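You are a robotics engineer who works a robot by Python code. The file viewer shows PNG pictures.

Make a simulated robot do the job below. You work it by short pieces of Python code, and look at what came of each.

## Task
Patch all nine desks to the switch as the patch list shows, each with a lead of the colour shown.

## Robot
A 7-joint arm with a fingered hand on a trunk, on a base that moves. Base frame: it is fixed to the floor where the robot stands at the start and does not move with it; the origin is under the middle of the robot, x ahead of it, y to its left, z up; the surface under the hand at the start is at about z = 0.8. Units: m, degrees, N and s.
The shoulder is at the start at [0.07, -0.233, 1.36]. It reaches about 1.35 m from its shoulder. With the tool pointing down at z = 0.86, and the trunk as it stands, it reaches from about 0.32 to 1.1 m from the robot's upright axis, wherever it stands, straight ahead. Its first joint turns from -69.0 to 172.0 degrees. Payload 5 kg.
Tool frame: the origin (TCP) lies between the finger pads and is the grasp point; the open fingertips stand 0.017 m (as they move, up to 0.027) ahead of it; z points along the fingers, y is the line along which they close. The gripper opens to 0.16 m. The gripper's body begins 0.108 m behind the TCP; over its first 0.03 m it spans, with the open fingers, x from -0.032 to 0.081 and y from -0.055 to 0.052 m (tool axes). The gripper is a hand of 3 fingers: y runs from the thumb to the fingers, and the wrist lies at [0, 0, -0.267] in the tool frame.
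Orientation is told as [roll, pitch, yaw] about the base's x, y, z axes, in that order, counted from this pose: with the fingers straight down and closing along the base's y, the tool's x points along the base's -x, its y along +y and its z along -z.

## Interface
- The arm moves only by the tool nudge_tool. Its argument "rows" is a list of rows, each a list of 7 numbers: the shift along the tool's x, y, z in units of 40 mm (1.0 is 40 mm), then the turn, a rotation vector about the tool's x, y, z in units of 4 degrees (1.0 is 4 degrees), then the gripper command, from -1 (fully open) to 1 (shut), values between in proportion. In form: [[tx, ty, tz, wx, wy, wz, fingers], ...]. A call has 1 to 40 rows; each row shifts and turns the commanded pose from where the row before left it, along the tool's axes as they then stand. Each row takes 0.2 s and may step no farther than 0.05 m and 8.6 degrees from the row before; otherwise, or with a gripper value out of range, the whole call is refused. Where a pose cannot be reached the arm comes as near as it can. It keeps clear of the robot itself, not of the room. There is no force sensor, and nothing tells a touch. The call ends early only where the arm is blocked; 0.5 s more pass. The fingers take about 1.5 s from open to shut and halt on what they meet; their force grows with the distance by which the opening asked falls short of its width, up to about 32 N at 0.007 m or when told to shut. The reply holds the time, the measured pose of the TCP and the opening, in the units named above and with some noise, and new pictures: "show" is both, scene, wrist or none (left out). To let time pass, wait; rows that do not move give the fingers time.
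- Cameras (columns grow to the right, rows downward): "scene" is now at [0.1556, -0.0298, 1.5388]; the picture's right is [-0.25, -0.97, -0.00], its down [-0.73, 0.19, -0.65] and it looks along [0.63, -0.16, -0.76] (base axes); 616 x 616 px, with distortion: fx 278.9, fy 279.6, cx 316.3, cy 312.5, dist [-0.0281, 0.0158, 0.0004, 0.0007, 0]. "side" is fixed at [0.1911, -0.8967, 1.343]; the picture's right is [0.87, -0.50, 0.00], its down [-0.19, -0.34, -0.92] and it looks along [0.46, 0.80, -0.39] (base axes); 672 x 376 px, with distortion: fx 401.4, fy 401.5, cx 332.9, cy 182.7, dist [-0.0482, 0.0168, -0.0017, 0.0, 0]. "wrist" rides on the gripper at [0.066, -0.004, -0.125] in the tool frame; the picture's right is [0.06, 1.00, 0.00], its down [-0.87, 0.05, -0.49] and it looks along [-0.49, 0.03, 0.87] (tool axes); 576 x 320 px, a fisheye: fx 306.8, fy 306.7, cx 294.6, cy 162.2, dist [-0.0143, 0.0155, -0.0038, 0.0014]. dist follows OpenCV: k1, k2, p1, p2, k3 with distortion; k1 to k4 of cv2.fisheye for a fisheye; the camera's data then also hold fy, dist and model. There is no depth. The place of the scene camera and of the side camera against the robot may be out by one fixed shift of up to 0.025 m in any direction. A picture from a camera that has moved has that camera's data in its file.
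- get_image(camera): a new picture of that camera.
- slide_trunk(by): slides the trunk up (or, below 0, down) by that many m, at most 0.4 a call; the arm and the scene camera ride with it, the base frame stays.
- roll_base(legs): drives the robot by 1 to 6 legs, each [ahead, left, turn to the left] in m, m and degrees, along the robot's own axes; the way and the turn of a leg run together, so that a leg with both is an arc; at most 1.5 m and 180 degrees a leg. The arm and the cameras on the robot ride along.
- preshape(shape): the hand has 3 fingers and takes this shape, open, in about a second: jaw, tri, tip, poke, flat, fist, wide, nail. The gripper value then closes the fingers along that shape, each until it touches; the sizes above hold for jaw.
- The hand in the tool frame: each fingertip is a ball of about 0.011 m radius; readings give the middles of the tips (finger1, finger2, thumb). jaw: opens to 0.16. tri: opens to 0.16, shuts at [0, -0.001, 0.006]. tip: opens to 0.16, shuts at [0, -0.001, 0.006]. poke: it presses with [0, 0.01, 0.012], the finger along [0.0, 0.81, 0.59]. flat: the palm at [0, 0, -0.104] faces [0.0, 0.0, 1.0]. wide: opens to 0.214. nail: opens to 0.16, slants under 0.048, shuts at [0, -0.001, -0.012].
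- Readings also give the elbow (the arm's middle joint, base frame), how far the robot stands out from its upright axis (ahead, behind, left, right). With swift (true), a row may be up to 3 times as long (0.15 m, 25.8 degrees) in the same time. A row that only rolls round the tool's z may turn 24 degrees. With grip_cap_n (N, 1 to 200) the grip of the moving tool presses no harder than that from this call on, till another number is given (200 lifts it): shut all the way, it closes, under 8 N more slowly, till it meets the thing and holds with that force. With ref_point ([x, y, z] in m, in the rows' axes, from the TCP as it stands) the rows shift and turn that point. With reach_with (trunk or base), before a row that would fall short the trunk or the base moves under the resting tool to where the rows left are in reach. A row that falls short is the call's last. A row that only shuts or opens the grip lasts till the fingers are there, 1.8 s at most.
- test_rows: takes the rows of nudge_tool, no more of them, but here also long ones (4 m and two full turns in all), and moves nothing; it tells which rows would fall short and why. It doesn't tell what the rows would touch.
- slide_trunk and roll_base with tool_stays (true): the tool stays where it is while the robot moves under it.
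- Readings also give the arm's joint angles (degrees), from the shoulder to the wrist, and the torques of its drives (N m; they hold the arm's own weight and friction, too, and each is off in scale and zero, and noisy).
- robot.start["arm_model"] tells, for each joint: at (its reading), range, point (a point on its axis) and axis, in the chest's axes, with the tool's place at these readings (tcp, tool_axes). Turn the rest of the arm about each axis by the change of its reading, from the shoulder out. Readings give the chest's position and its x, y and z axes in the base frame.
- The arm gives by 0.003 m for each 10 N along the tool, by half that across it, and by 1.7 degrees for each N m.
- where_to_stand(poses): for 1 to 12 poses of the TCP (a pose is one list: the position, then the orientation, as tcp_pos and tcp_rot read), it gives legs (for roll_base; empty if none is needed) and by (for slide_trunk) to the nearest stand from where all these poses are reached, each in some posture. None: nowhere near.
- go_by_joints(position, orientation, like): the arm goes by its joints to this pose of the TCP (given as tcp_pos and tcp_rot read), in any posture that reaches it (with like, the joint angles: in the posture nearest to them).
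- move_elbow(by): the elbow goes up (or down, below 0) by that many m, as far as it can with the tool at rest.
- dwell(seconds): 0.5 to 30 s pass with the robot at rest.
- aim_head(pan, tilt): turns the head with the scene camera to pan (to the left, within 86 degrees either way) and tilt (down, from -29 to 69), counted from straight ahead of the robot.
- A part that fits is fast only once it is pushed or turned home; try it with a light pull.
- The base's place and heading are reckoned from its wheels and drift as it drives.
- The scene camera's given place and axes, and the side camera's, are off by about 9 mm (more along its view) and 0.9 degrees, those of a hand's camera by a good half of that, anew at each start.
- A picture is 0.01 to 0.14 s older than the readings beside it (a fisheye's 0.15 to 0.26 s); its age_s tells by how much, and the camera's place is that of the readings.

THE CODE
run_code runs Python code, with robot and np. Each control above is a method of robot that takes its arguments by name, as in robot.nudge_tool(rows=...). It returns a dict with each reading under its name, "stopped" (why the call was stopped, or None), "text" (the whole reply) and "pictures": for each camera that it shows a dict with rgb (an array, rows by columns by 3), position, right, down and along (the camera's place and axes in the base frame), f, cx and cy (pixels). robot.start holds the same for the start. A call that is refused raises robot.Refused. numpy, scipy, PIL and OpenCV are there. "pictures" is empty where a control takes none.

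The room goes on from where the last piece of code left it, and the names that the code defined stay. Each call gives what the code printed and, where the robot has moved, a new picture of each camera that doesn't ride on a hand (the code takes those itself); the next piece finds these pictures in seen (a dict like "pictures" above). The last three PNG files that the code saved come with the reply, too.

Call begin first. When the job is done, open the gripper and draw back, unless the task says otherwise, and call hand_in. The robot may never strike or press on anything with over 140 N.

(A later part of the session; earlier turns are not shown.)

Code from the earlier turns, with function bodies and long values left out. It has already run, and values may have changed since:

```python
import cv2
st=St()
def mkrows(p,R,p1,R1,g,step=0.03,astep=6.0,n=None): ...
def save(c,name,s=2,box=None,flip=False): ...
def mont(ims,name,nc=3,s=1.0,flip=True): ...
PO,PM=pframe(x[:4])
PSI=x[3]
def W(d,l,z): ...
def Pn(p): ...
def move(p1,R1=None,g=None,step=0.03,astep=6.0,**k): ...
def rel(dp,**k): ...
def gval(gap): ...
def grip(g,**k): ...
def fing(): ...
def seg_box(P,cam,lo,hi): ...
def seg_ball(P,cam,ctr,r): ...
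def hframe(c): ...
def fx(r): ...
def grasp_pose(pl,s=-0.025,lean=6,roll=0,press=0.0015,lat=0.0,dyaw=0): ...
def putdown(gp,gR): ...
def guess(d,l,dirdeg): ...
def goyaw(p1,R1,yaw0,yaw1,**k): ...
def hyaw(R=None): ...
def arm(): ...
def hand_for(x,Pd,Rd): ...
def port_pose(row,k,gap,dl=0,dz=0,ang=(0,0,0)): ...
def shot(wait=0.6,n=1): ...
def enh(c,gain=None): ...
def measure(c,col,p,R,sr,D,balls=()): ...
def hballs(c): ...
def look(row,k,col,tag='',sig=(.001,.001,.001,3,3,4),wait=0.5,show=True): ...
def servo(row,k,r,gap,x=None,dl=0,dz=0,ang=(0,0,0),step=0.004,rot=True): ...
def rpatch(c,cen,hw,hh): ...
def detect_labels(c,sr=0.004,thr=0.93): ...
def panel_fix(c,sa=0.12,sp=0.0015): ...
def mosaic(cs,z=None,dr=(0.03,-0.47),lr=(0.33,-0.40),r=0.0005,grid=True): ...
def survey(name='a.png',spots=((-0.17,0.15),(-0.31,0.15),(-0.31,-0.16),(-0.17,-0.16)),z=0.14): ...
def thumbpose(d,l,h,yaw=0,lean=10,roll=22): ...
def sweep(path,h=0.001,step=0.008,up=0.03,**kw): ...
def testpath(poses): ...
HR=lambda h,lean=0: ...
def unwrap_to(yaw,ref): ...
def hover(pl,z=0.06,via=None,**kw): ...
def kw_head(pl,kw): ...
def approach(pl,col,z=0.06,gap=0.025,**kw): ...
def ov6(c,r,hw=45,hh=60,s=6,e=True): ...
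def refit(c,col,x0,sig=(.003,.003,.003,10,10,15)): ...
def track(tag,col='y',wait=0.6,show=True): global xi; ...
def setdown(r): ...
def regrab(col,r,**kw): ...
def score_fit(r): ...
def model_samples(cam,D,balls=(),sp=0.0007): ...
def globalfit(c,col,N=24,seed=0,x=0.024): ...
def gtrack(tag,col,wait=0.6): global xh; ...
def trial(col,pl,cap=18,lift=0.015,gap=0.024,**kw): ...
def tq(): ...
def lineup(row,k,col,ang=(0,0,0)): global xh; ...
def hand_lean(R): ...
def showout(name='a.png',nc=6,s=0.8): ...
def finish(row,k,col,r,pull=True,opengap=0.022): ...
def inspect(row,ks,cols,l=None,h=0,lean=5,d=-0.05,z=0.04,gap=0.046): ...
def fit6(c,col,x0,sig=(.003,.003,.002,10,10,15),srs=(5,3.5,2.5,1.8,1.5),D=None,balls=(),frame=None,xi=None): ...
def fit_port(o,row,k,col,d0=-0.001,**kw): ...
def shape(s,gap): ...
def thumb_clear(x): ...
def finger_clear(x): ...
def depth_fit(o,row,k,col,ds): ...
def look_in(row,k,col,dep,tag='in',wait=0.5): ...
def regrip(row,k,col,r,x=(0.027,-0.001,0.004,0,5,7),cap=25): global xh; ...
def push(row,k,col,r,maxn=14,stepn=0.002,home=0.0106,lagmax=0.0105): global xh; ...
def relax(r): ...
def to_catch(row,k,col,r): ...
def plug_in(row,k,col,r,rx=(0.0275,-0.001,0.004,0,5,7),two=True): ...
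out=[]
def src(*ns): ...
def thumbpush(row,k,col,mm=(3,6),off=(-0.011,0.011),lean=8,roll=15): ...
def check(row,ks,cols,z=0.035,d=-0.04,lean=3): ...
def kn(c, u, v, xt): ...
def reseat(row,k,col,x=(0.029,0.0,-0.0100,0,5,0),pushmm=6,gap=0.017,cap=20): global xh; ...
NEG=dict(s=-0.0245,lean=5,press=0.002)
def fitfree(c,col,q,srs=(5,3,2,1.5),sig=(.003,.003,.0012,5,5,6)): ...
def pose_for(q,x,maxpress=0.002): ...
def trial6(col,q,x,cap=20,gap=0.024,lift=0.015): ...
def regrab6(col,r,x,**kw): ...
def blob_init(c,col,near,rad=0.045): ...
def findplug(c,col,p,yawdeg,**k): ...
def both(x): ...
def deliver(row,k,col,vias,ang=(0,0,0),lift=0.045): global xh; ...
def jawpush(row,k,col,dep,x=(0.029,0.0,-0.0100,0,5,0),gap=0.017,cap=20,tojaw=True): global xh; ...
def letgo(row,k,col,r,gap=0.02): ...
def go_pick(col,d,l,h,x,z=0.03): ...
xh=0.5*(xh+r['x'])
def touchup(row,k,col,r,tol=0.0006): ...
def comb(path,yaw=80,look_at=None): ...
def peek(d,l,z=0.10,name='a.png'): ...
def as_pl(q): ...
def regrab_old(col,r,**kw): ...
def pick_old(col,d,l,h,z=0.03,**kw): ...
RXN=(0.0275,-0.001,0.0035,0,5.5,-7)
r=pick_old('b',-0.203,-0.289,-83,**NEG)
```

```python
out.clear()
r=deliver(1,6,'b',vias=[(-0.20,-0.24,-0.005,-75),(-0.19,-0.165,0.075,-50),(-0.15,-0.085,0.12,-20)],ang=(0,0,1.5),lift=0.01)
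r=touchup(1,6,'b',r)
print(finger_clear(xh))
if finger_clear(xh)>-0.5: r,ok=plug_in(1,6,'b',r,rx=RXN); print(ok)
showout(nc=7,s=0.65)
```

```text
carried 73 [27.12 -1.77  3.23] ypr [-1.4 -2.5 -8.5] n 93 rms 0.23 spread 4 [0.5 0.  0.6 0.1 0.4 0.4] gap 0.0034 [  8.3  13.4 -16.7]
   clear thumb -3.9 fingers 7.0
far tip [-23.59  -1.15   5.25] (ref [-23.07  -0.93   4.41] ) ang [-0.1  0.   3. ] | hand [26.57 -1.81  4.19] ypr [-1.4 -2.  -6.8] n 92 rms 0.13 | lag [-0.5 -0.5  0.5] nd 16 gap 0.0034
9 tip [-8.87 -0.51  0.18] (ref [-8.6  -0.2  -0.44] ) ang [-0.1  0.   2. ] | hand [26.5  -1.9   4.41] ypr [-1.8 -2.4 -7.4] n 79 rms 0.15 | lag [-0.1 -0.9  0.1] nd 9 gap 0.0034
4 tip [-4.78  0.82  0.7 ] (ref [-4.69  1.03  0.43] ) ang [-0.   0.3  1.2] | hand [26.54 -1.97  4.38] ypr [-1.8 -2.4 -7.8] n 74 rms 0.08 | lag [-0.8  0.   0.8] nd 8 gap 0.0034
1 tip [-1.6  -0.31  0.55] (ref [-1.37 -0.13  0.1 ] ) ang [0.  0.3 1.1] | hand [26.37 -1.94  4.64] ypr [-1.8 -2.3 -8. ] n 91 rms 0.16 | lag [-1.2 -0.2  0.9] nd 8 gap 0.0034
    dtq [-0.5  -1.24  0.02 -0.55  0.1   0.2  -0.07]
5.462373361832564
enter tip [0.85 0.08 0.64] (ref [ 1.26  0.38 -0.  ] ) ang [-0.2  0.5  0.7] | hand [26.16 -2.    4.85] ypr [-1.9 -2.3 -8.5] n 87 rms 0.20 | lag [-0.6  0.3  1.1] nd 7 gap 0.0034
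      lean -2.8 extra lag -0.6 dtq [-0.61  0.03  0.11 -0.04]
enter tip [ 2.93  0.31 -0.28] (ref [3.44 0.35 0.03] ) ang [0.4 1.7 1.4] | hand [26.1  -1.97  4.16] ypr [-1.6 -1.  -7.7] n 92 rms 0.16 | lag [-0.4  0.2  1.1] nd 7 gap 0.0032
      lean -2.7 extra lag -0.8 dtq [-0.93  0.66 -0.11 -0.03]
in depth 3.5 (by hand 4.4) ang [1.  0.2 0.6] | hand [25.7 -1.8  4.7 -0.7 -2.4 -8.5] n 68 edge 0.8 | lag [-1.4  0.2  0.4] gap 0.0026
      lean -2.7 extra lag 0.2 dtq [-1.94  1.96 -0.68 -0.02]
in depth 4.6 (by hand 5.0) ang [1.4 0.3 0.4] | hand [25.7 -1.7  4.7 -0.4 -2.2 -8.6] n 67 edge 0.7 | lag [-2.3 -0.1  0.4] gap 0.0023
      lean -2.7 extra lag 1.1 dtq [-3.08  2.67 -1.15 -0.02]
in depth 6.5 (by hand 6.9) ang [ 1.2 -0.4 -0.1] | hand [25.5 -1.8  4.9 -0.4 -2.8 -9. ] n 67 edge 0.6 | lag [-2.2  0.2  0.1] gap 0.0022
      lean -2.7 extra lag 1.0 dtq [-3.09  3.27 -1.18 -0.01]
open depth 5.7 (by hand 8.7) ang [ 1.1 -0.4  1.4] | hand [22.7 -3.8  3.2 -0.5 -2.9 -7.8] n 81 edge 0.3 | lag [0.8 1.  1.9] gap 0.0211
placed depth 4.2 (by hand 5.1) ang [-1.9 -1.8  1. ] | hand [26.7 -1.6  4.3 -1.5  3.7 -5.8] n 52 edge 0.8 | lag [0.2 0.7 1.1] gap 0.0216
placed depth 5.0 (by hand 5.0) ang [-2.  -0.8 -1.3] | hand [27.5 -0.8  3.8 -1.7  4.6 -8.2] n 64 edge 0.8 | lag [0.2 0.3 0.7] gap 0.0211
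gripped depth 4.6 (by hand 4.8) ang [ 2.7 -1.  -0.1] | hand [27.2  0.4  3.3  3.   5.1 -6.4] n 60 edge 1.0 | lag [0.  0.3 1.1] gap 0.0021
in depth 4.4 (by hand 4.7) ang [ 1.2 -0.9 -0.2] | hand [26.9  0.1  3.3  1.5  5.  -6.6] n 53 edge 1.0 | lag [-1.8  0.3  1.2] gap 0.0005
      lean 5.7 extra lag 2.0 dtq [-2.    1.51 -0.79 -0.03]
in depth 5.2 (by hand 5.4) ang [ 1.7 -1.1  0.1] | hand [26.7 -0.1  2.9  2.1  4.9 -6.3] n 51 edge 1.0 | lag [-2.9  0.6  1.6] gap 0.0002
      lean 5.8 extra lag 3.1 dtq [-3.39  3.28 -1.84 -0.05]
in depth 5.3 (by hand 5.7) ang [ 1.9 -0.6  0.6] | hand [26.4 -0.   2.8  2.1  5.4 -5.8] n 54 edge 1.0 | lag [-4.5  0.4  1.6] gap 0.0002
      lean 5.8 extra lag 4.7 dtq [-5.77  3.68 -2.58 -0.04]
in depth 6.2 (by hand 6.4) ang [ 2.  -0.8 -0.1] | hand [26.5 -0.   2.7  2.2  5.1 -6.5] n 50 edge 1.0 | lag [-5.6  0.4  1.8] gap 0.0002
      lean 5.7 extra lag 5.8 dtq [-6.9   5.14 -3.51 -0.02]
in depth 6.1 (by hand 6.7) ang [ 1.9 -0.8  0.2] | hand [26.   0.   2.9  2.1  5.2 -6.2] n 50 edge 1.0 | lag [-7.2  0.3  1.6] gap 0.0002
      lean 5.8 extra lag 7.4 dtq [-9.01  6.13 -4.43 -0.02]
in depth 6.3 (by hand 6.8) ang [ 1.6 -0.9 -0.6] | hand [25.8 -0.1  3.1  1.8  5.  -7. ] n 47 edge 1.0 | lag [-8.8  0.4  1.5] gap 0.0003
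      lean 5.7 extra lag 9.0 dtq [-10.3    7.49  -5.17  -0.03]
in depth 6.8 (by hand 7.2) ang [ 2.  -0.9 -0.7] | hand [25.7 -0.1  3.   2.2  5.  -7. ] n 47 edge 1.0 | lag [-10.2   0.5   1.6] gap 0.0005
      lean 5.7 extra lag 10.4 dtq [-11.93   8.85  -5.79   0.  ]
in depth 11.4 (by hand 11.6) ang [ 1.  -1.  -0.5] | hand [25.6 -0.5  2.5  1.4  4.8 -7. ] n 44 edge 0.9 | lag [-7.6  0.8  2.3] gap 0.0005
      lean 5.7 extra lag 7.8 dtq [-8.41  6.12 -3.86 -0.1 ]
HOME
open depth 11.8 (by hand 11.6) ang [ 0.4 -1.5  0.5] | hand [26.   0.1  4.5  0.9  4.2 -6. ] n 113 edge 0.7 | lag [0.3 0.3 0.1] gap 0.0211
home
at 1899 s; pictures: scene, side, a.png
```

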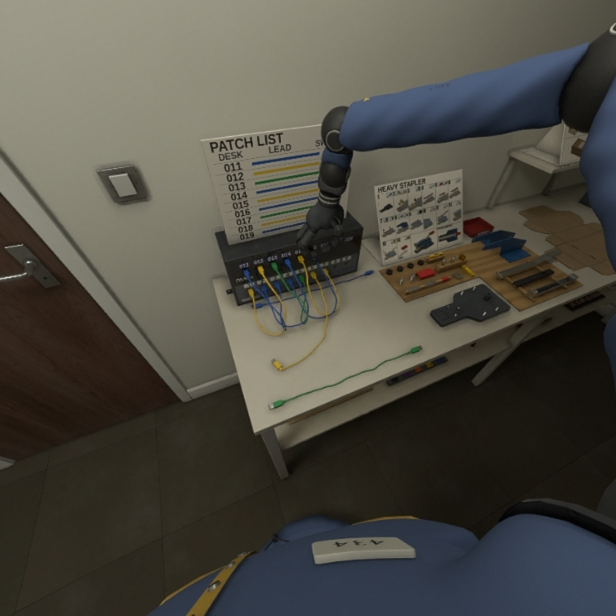

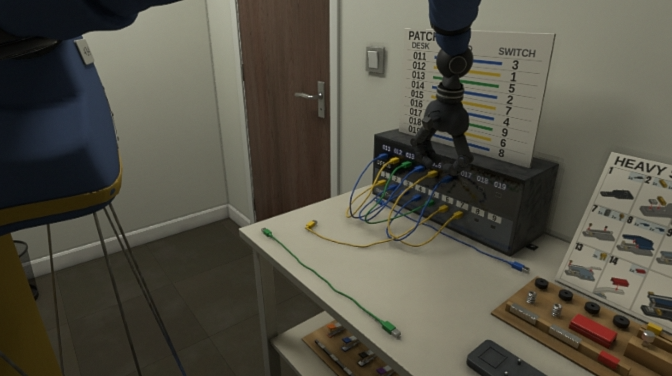

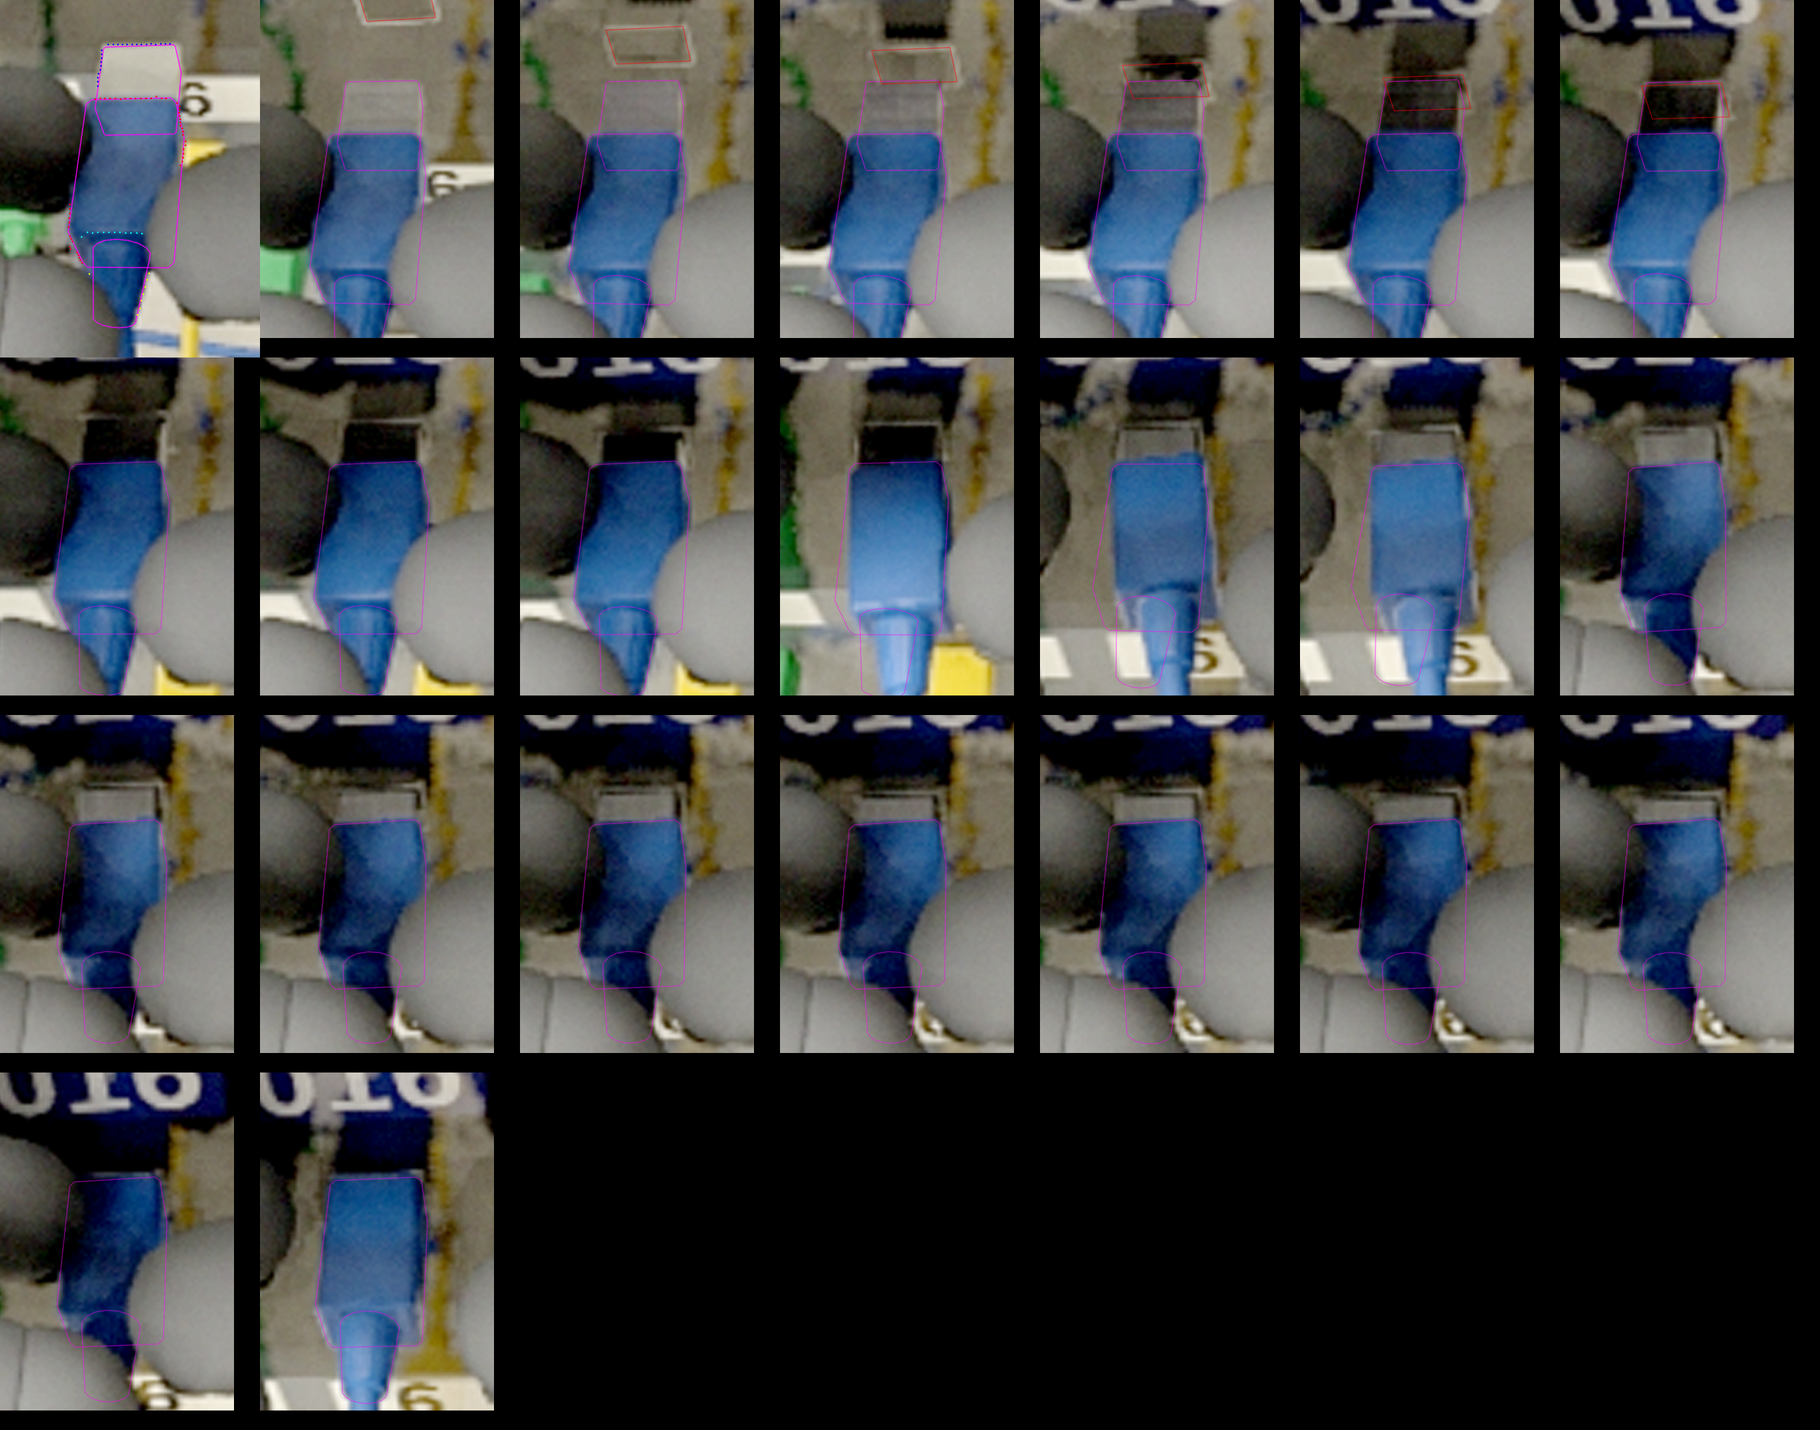

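```python
out.clear()
move(W(-0.07,-0.046,0.145),HR(0,5),step=0.015); shape('jaw',0.017)
reseat(1,6,'b')
check(1,[6,5,4],'byb')
showout('b.png',nc=6,s=0.8)
move(W(-0.12,-0.05,0.16),HR(0,0),step=0.02); shape('nail',0.16)
survey(spots=((-0.22,0.05),(-0.35,0.10),(-0.33,-0.16),(-0.17,-0.18)),z=0.15); st.head=0
```

```text
placed depth 11.8 (by hand 12.2) ang [ 0.7 -2.   1.1] | hand [ 28.7  -0.1 -10.1   0.5   3.    1.1] n 118 edge 0.7 | lag [ 0.1 -0.   1.5] gap 0.0174
push depth 12.6 (by hand 13.5) ang [ 1.2 -0.2 -0.5] | hand [ 28.1   0.2 -10.    1.2   4.6  -0.3] n 81 edge 0.5 | lag [-4.6 -0.1  1.5] gap 0.0063
      dtq [-5.17  3.86 -2.43 -0.04]
open depth 12.5 (by hand 13.3) ang [ 0.4 -1.2  0.4] | hand [ 27.9   0.1 -13.2   0.3   3.8   0.4] n 123 edge 0.6 | lag [-0.2 -0.2  1.6] gap 0.0165
port 1 6 depth 12.2 (by hand 2.3) ang [ 0.5 -1.1 -1.1] | hand [ 37.5   0.1 -38.3   0.4   1.9  -0.8] n 121 edge 0.6 | lag [0.1 0.1 1.3] gap 0.0488
port 1 5 depth 12.6 (by hand 2.1) ang [ 0.1 -1.2  0.6] | hand [ 37.9   0.8 -38.9  -0.    1.7   0.9] n 123 edge 0.5 | lag [-0.1  0.1  1.7] gap 0.0488
port 1 4 depth 12.3 (by hand 1.3) ang [-0.5 -1.4 -3. ] | hand [ 38.6  -1.2 -38.5  -0.6   1.6  -2.9] n 122 edge 0.7 | lag [-1.   1.6  1.7] gap 0.0491
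at 1932 s; pictures: scene, side, b.png, a.png
```

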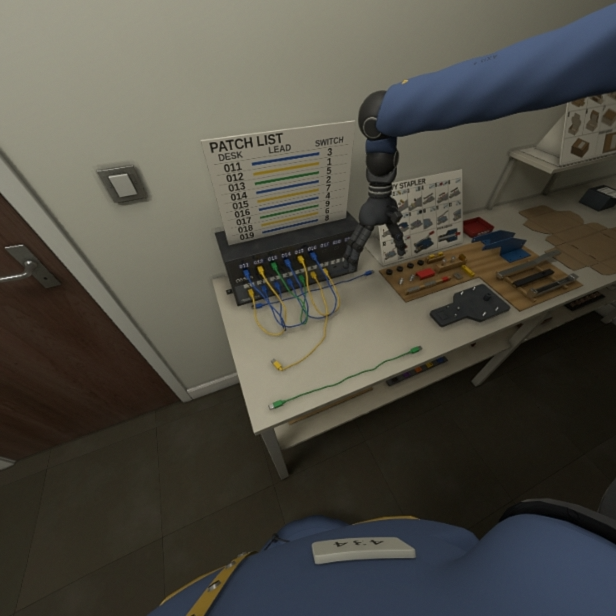

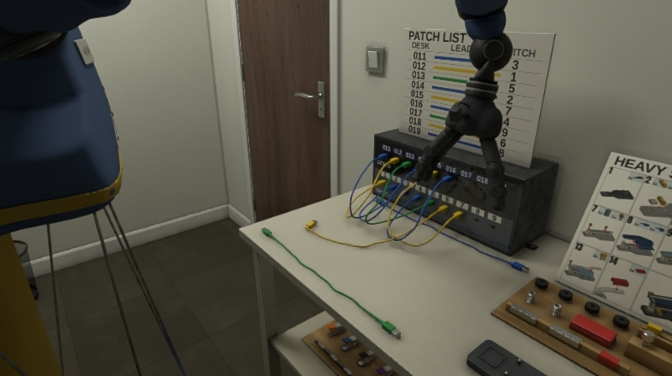

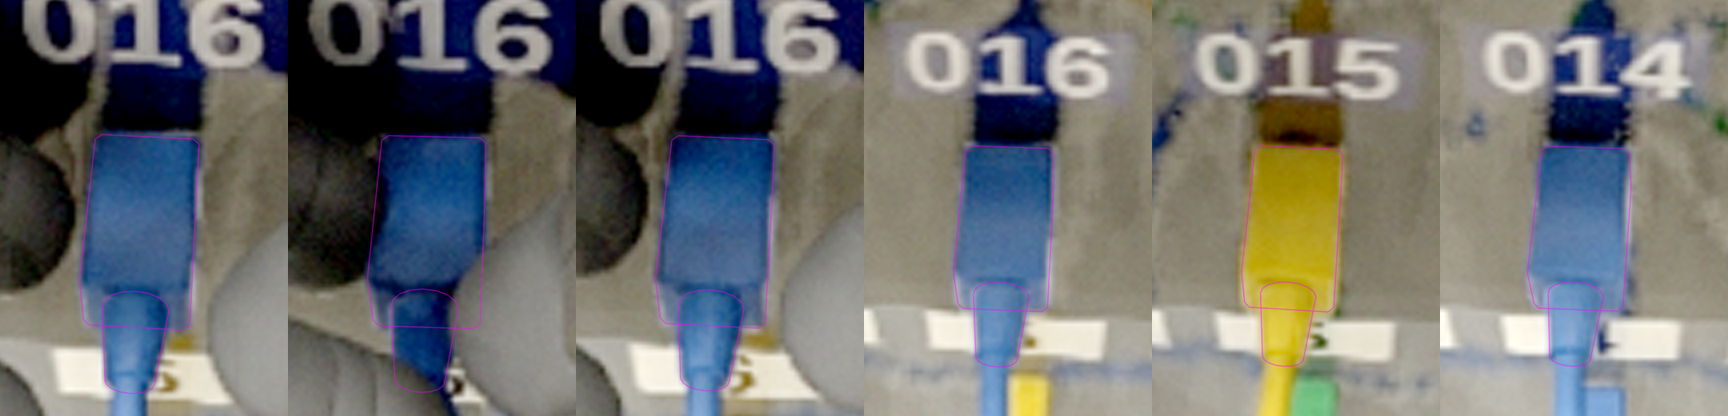

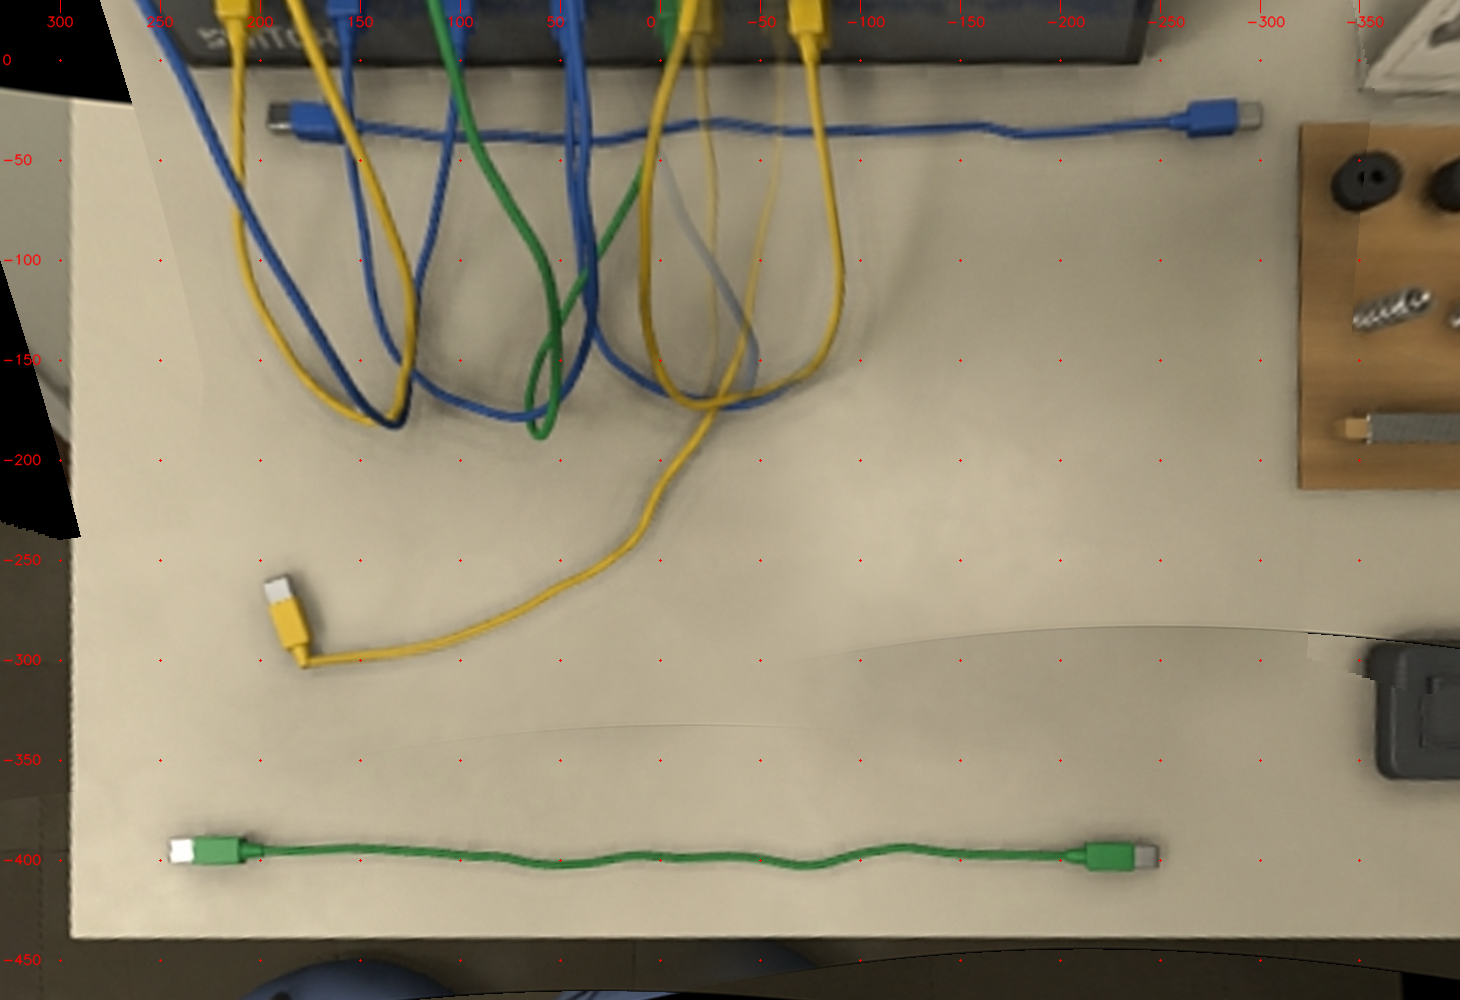

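```python
out.clear()
grip(gval(0.03))
CEN=dict(s=-0.0112,lean=-3,roll=4,press=0.001)
g=guess(-0.029,-0.2748,-88); gp,gR=grasp_pose(g,**CEN); print(Pn(gp))
goyaw(gp+PM@[-0.13,-0.012,0.09],gR,PSI,PSI-88); st.head=-88
move(gp+PM@[-0.07,-0.012,0.045],gR,step=0.015); t0=tq()
move(gp+PM@[-0.0,-0.010,0.035],gR,step=0.008); print(np.round(tq()-t0,2))
c=shot(); q=findplug(c,'b',g['p'],-88); print(fx(q),q['score']); save(c,'b.png',2,flip=True)
sd=robot.get_image(camera='side')['pictures']['side']['rgb']
from PIL import Image
Image.fromarray(cv2.resize(sd[100:320,420:640],None,fx=4,fy=4,interpolation=cv2.INTER_CUBIC)).save('a.png')
```

```text
[-0.0274 -0.2745 -0.0616]
[ 6.08  0.87 -0.85 -1.02  0.06 -0.09  0.  ]
[ -29.77 -287.08  -54.44] ypr [-85.8  -4.1   1.6] n 145 rms 0.18 113.34989360156311
at 1942 s; pictures: scene, side, b.png, a.png
```

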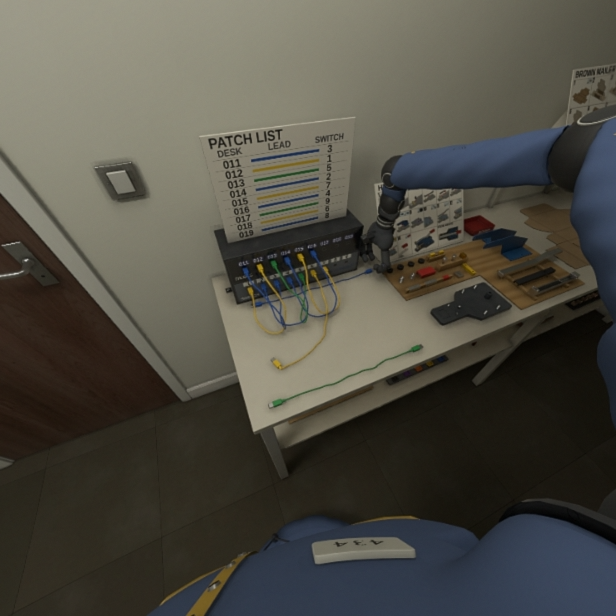

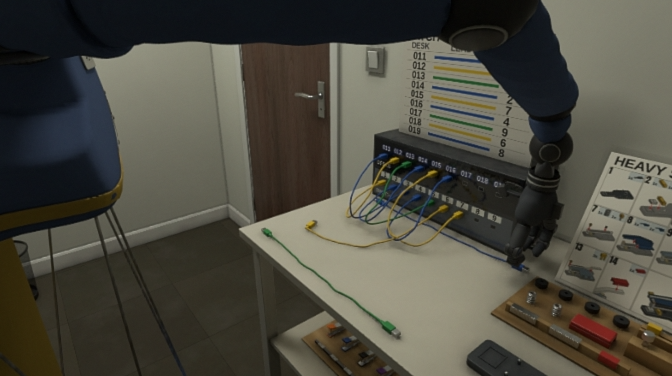

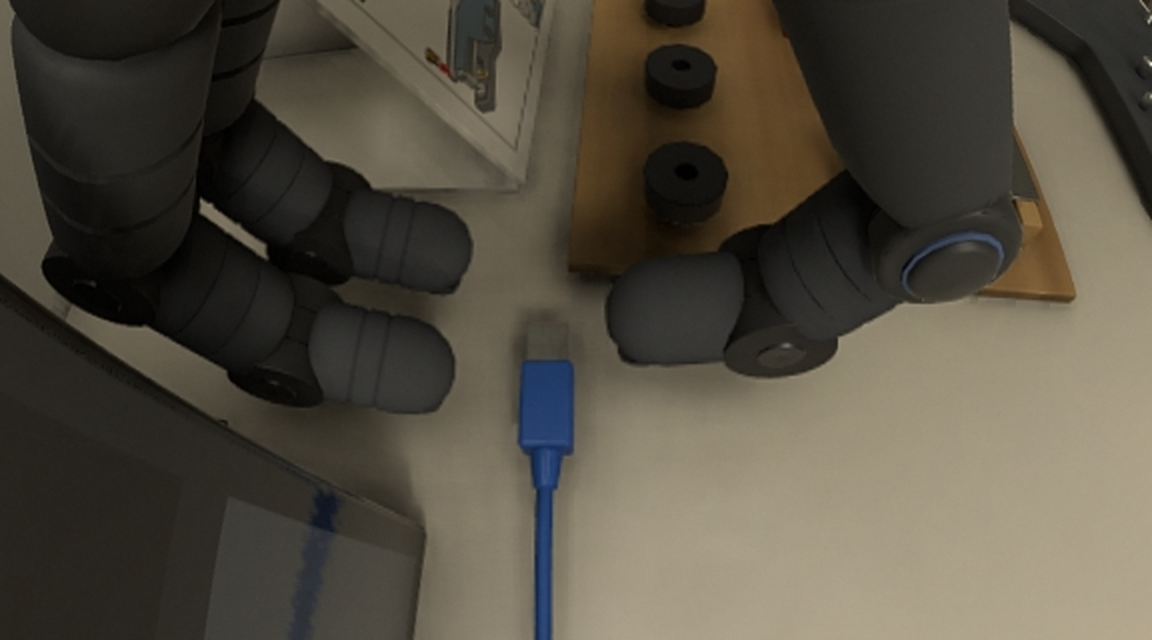

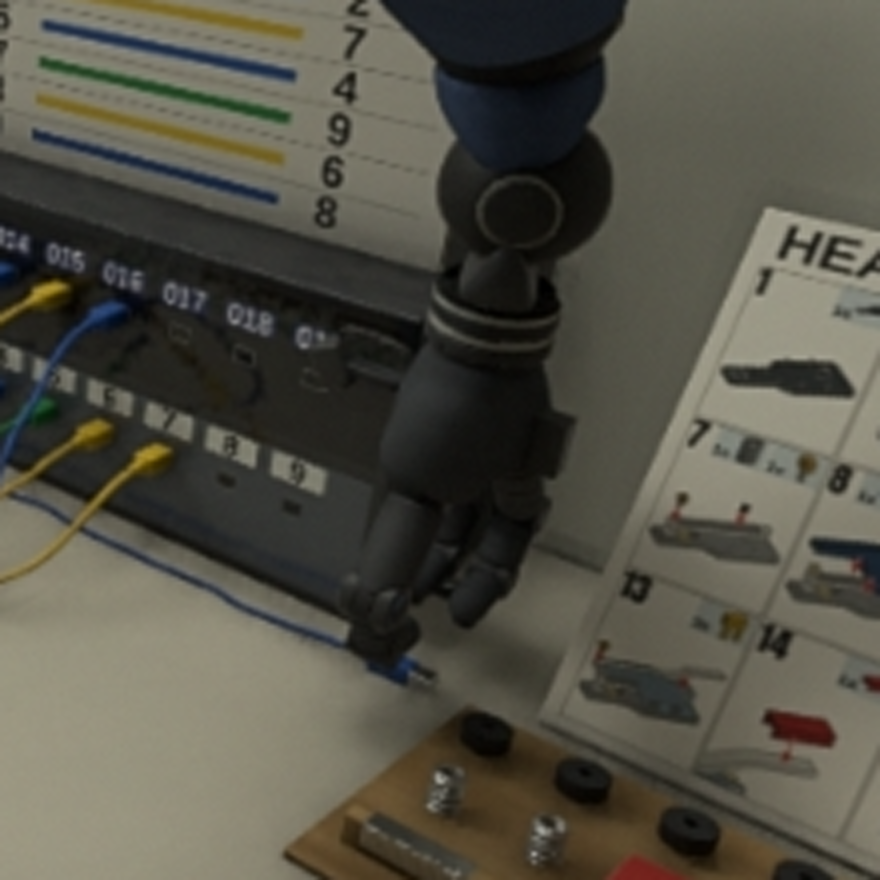

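```python
out.clear()
pl=as_pl(q); CEN=dict(s=-0.0105,lean=-2,roll=3,press=0.0015,dyaw=-3)
gp,gR=grasp_pose(pl,**CEN); print(Pn(gp))
move(gp+PM@[0,-0.003,0.02],gR,g=gval(0.024),step=0.008); t0=tq()
move(gp,gR,step=0.004,free=False); c=shot(); fing(); print(np.round(tq()-t0,2))
grip(1.0,grip_cap_n=5,free=False); robot.dwell(seconds=0.8)
move(gp+PM@[0,-0.002,0.015],gR,step=0.004); grip(1.0,grip_cap_n=20); c1=shot(1.0); fing()
move(gp+PM@[-0.05,-0.006,0.04],gR,step=0.008); c2=shot(); fing()
mont([np.ascontiguousarray(enh(x)[::-1,::-1]) for x in (c1,c2)],'a.png',2,1.6,flip=False)
```

```text
[-0.0291 -0.2762 -0.0622]
[-0.9  1.5  2.2] 0.0235 [[14.9, 22.0, -11.0], [-15.0, 23.0, -11.9], [0.1, -23.6, -12.8]]
[-0.98  0.48 -0.29 -0.22  0.1  -0.15  0.06]
[-2.4 -1.   1.7] 0.0086 [[14.7, 14.2, -12.6], [-14.9, 13.7, -12.3], [-0.4, -17.3, -14.4]]
[-0.2 -0.2 -0. ] 0.0086 [[14.7, 14.2, -12.6], [-14.9, 13.7, -12.3], [-0.4, -17.3, -14.4]]
at 1952 s; pictures: scene, side, a.png
```

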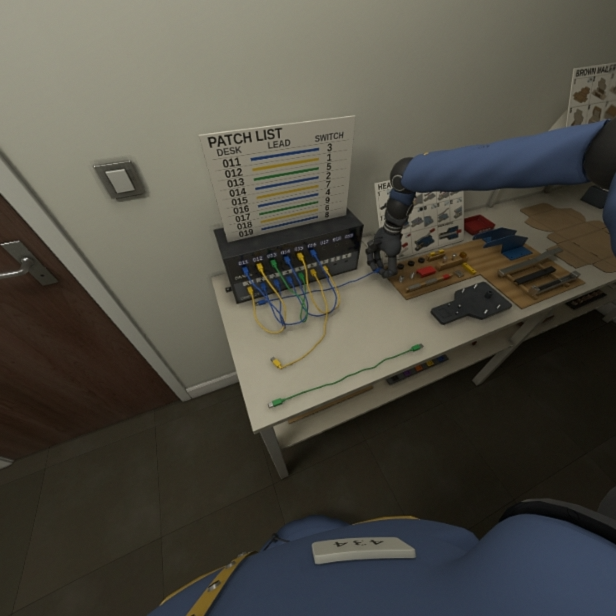

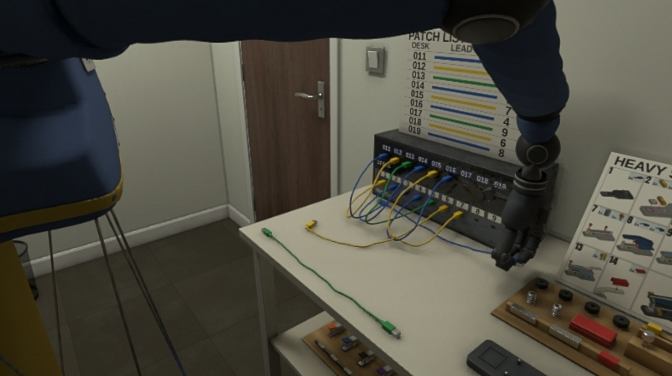

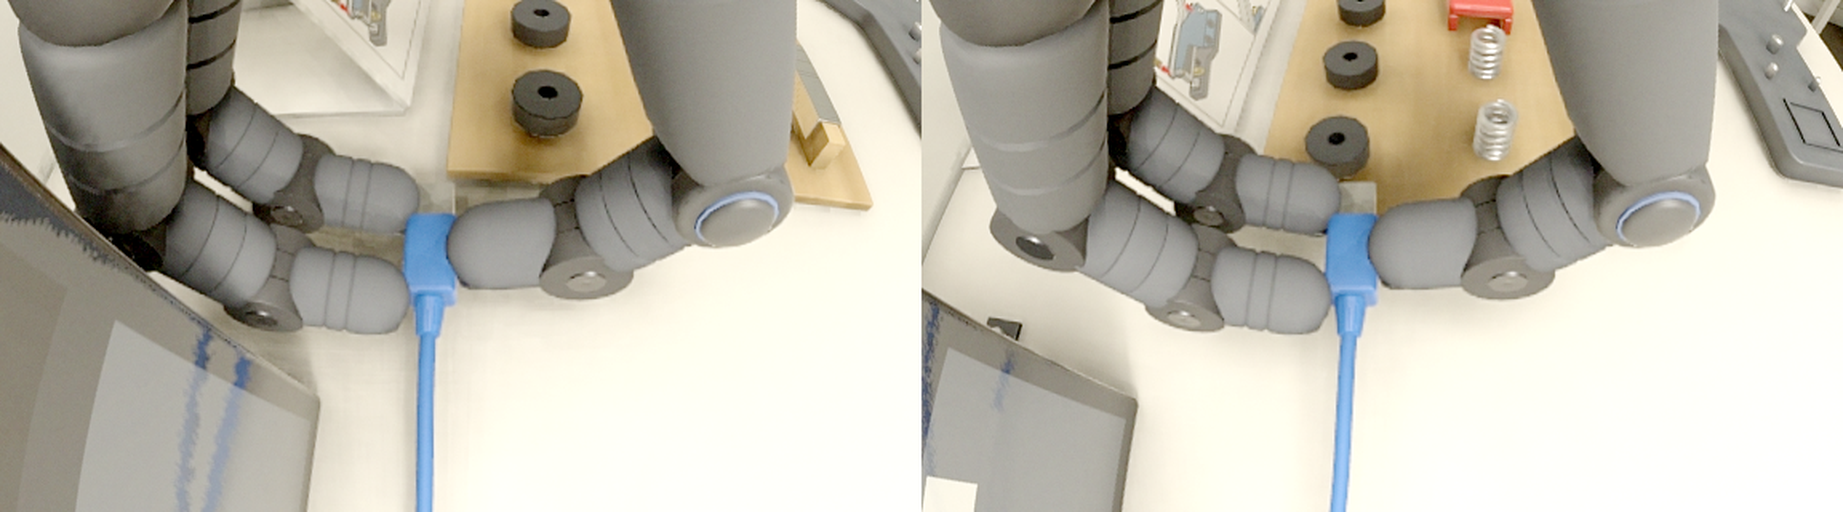

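```python
def sidecrop(x0=300,x1=640,y0=60,y1=376,s=2.5):
    sd=robot.get_image(camera='side')['pictures']['side']['rgb']; return cv2.resize(sd[y0:y1,x0:x1],None,fx=s,fy=s,interpolation=cv2.INTER_CUBIC)
ims=[]
move(W(-0.10,-0.31,0.04),HR(-88,0),step=0.01)
move(W(-0.105,-0.35,0.15),HR(-88,0),step=0.012); ims.append(sidecrop()); fing()
move(W(-0.11,-0.37,0.28),HR(-88,0),step=0.012); ims.append(sidecrop()); fing()
mont(ims,'a.png',2,1,flip=False)
```

```text
[ 0.7 -0.3  0.8] 0.0086 [[14.7, 14.2, -12.6], [-14.9, 13.7, -12.3], [-0.4, -17.3, -14.4]]
[0.2 0.3 0.9] 0.0086 [[14.7, 14.2, -12.6], [-15.8, 13.4, -11.4], [-0.4, -17.3, -14.4]]
at 1959 s; pictures: scene, side, a.png
```

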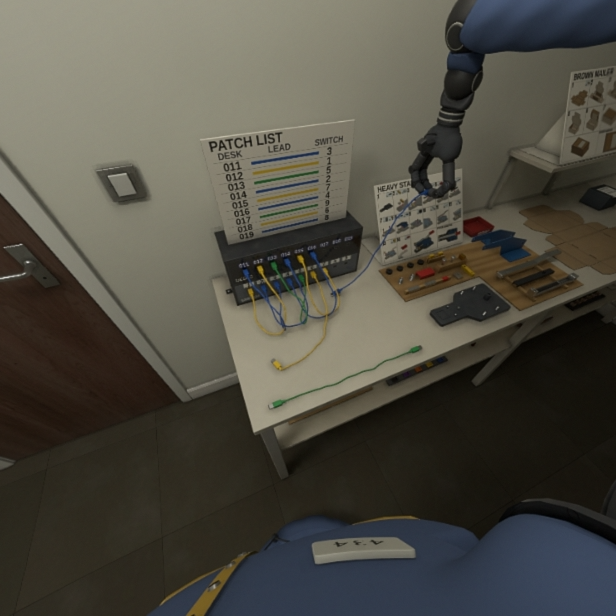

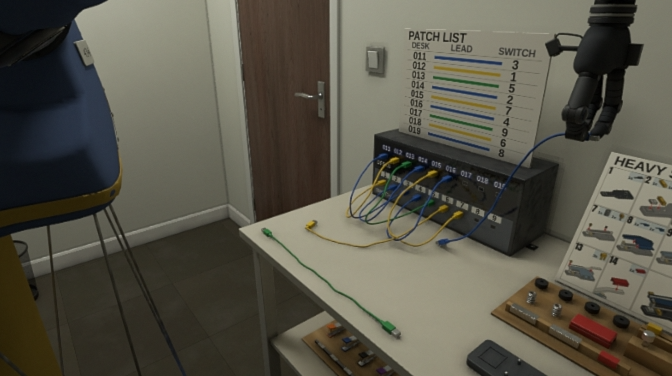

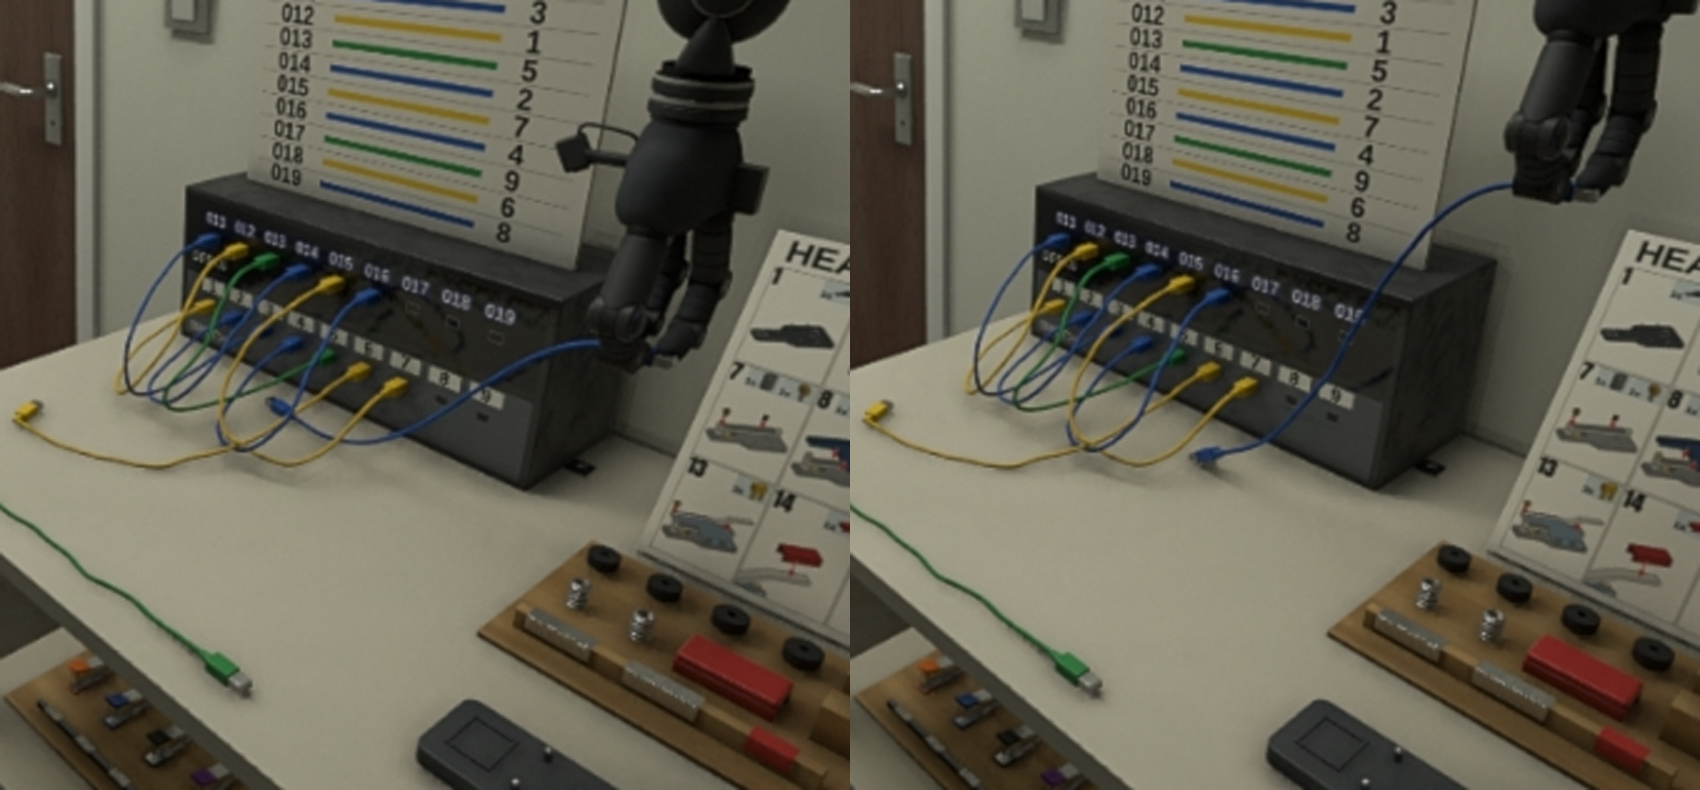

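```python
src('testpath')
path=[(-0.24,-0.43,0.24,-92),(-0.35,-0.45,0.22,-92),(-0.40,-0.30,0.23,-30),(-0.39,-0.10,0.21,45),(-0.36,0.03,0.13,95),(-0.345,0.115,0.01,108)]
rows=[];p,R=st.p,st.R
for d,l,z,h in path:
    rows+=mkrows(p,R,W(d,l,z),HR(h,0),st.g,0.08,15); p,R=W(d,l,z),HR(h,0)
print(len(rows)); print(robot.test_rows(rows=rows)['text'][:800])
```

```text
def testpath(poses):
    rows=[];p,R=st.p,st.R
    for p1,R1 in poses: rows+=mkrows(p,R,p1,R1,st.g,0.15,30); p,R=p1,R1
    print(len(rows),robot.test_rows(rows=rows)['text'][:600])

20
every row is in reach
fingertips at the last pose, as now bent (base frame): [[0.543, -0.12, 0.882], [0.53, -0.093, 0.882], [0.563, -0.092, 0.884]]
at 1959 s; pictures: scene, side
```

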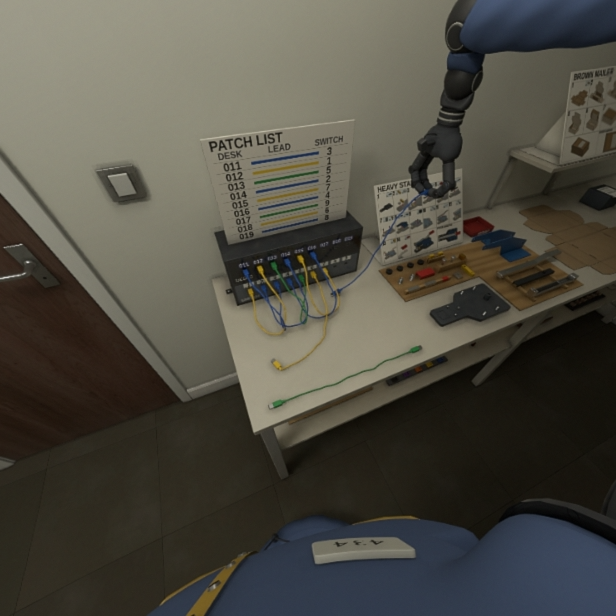

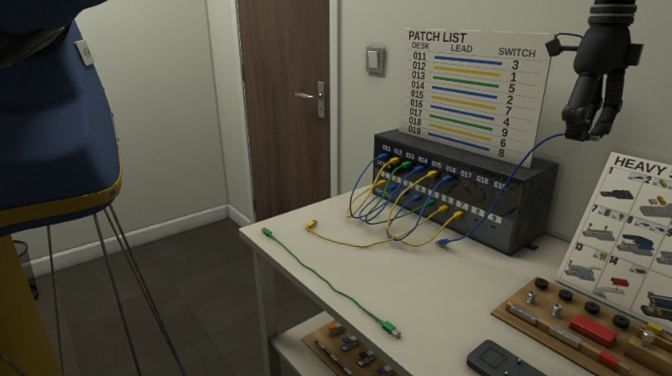

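```python
ims=[]
for d,l,z,h in path[:3]:
    move(W(d,l,z),HR(h,0),step=0.015,astep=5); st.head=h
    ims.append(sidecrop(260,672,60,376,1.5))
fing(); mont(ims,'a.png',3,1,flip=False)
```

```text
[ 0.4 -1.1  0.5] 0.0086 [[14.7, 14.2, -12.6], [-15.8, 13.4, -11.4], [-0.4, -17.3, -14.4]]
at 1967 s; pictures: scene, side, a.png
```

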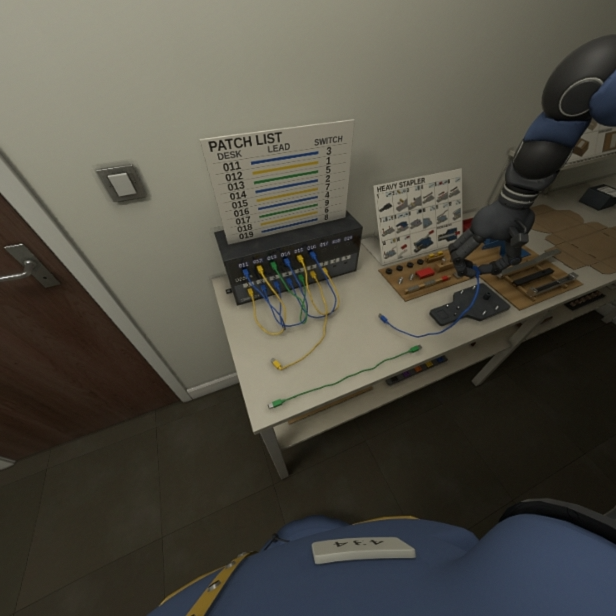

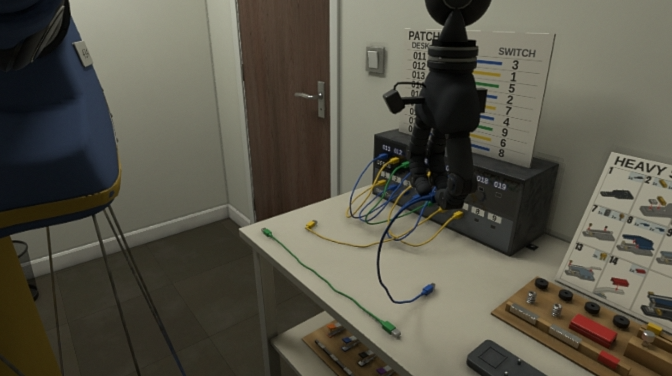

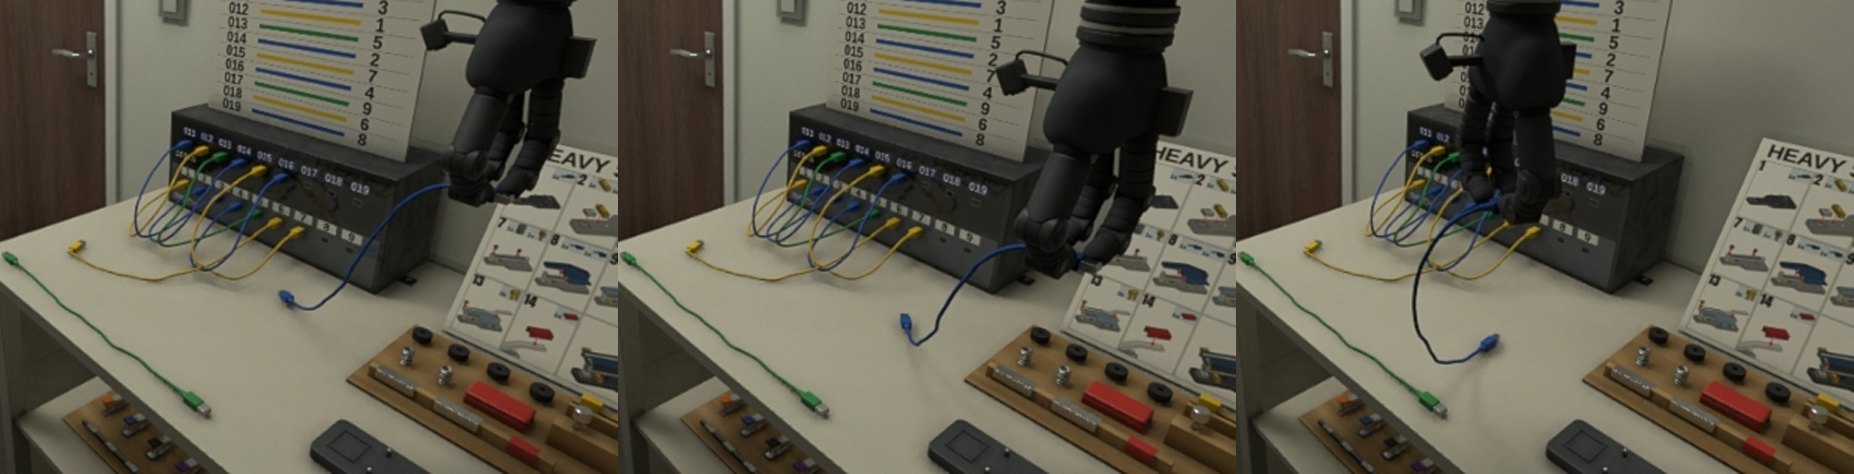

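```python
ims=[]
for d,l,z,h in [(-0.38,-0.08,0.21,45),(-0.355,0.06,0.13,92),(-0.348,0.15,0.01,103)]:
    move(W(d,l,z),HR(h,0),step=0.015,astep=5); st.head=h
    ims.append(sidecrop(220,632,60,376,1.5))
fing(); mont(ims,'a.png',3,1,flip=False); c=shot(); save(c,'b.png',2,flip=True)
```

```text
[-0.6 -0.9  1.4] 0.0085 [[15.8, 12.8, -12.4], [-15.8, 13.4, -11.4], [-0.4, -17.3, -14.4]]
at 1977 s; pictures: scene, side, a.png, b.png
```

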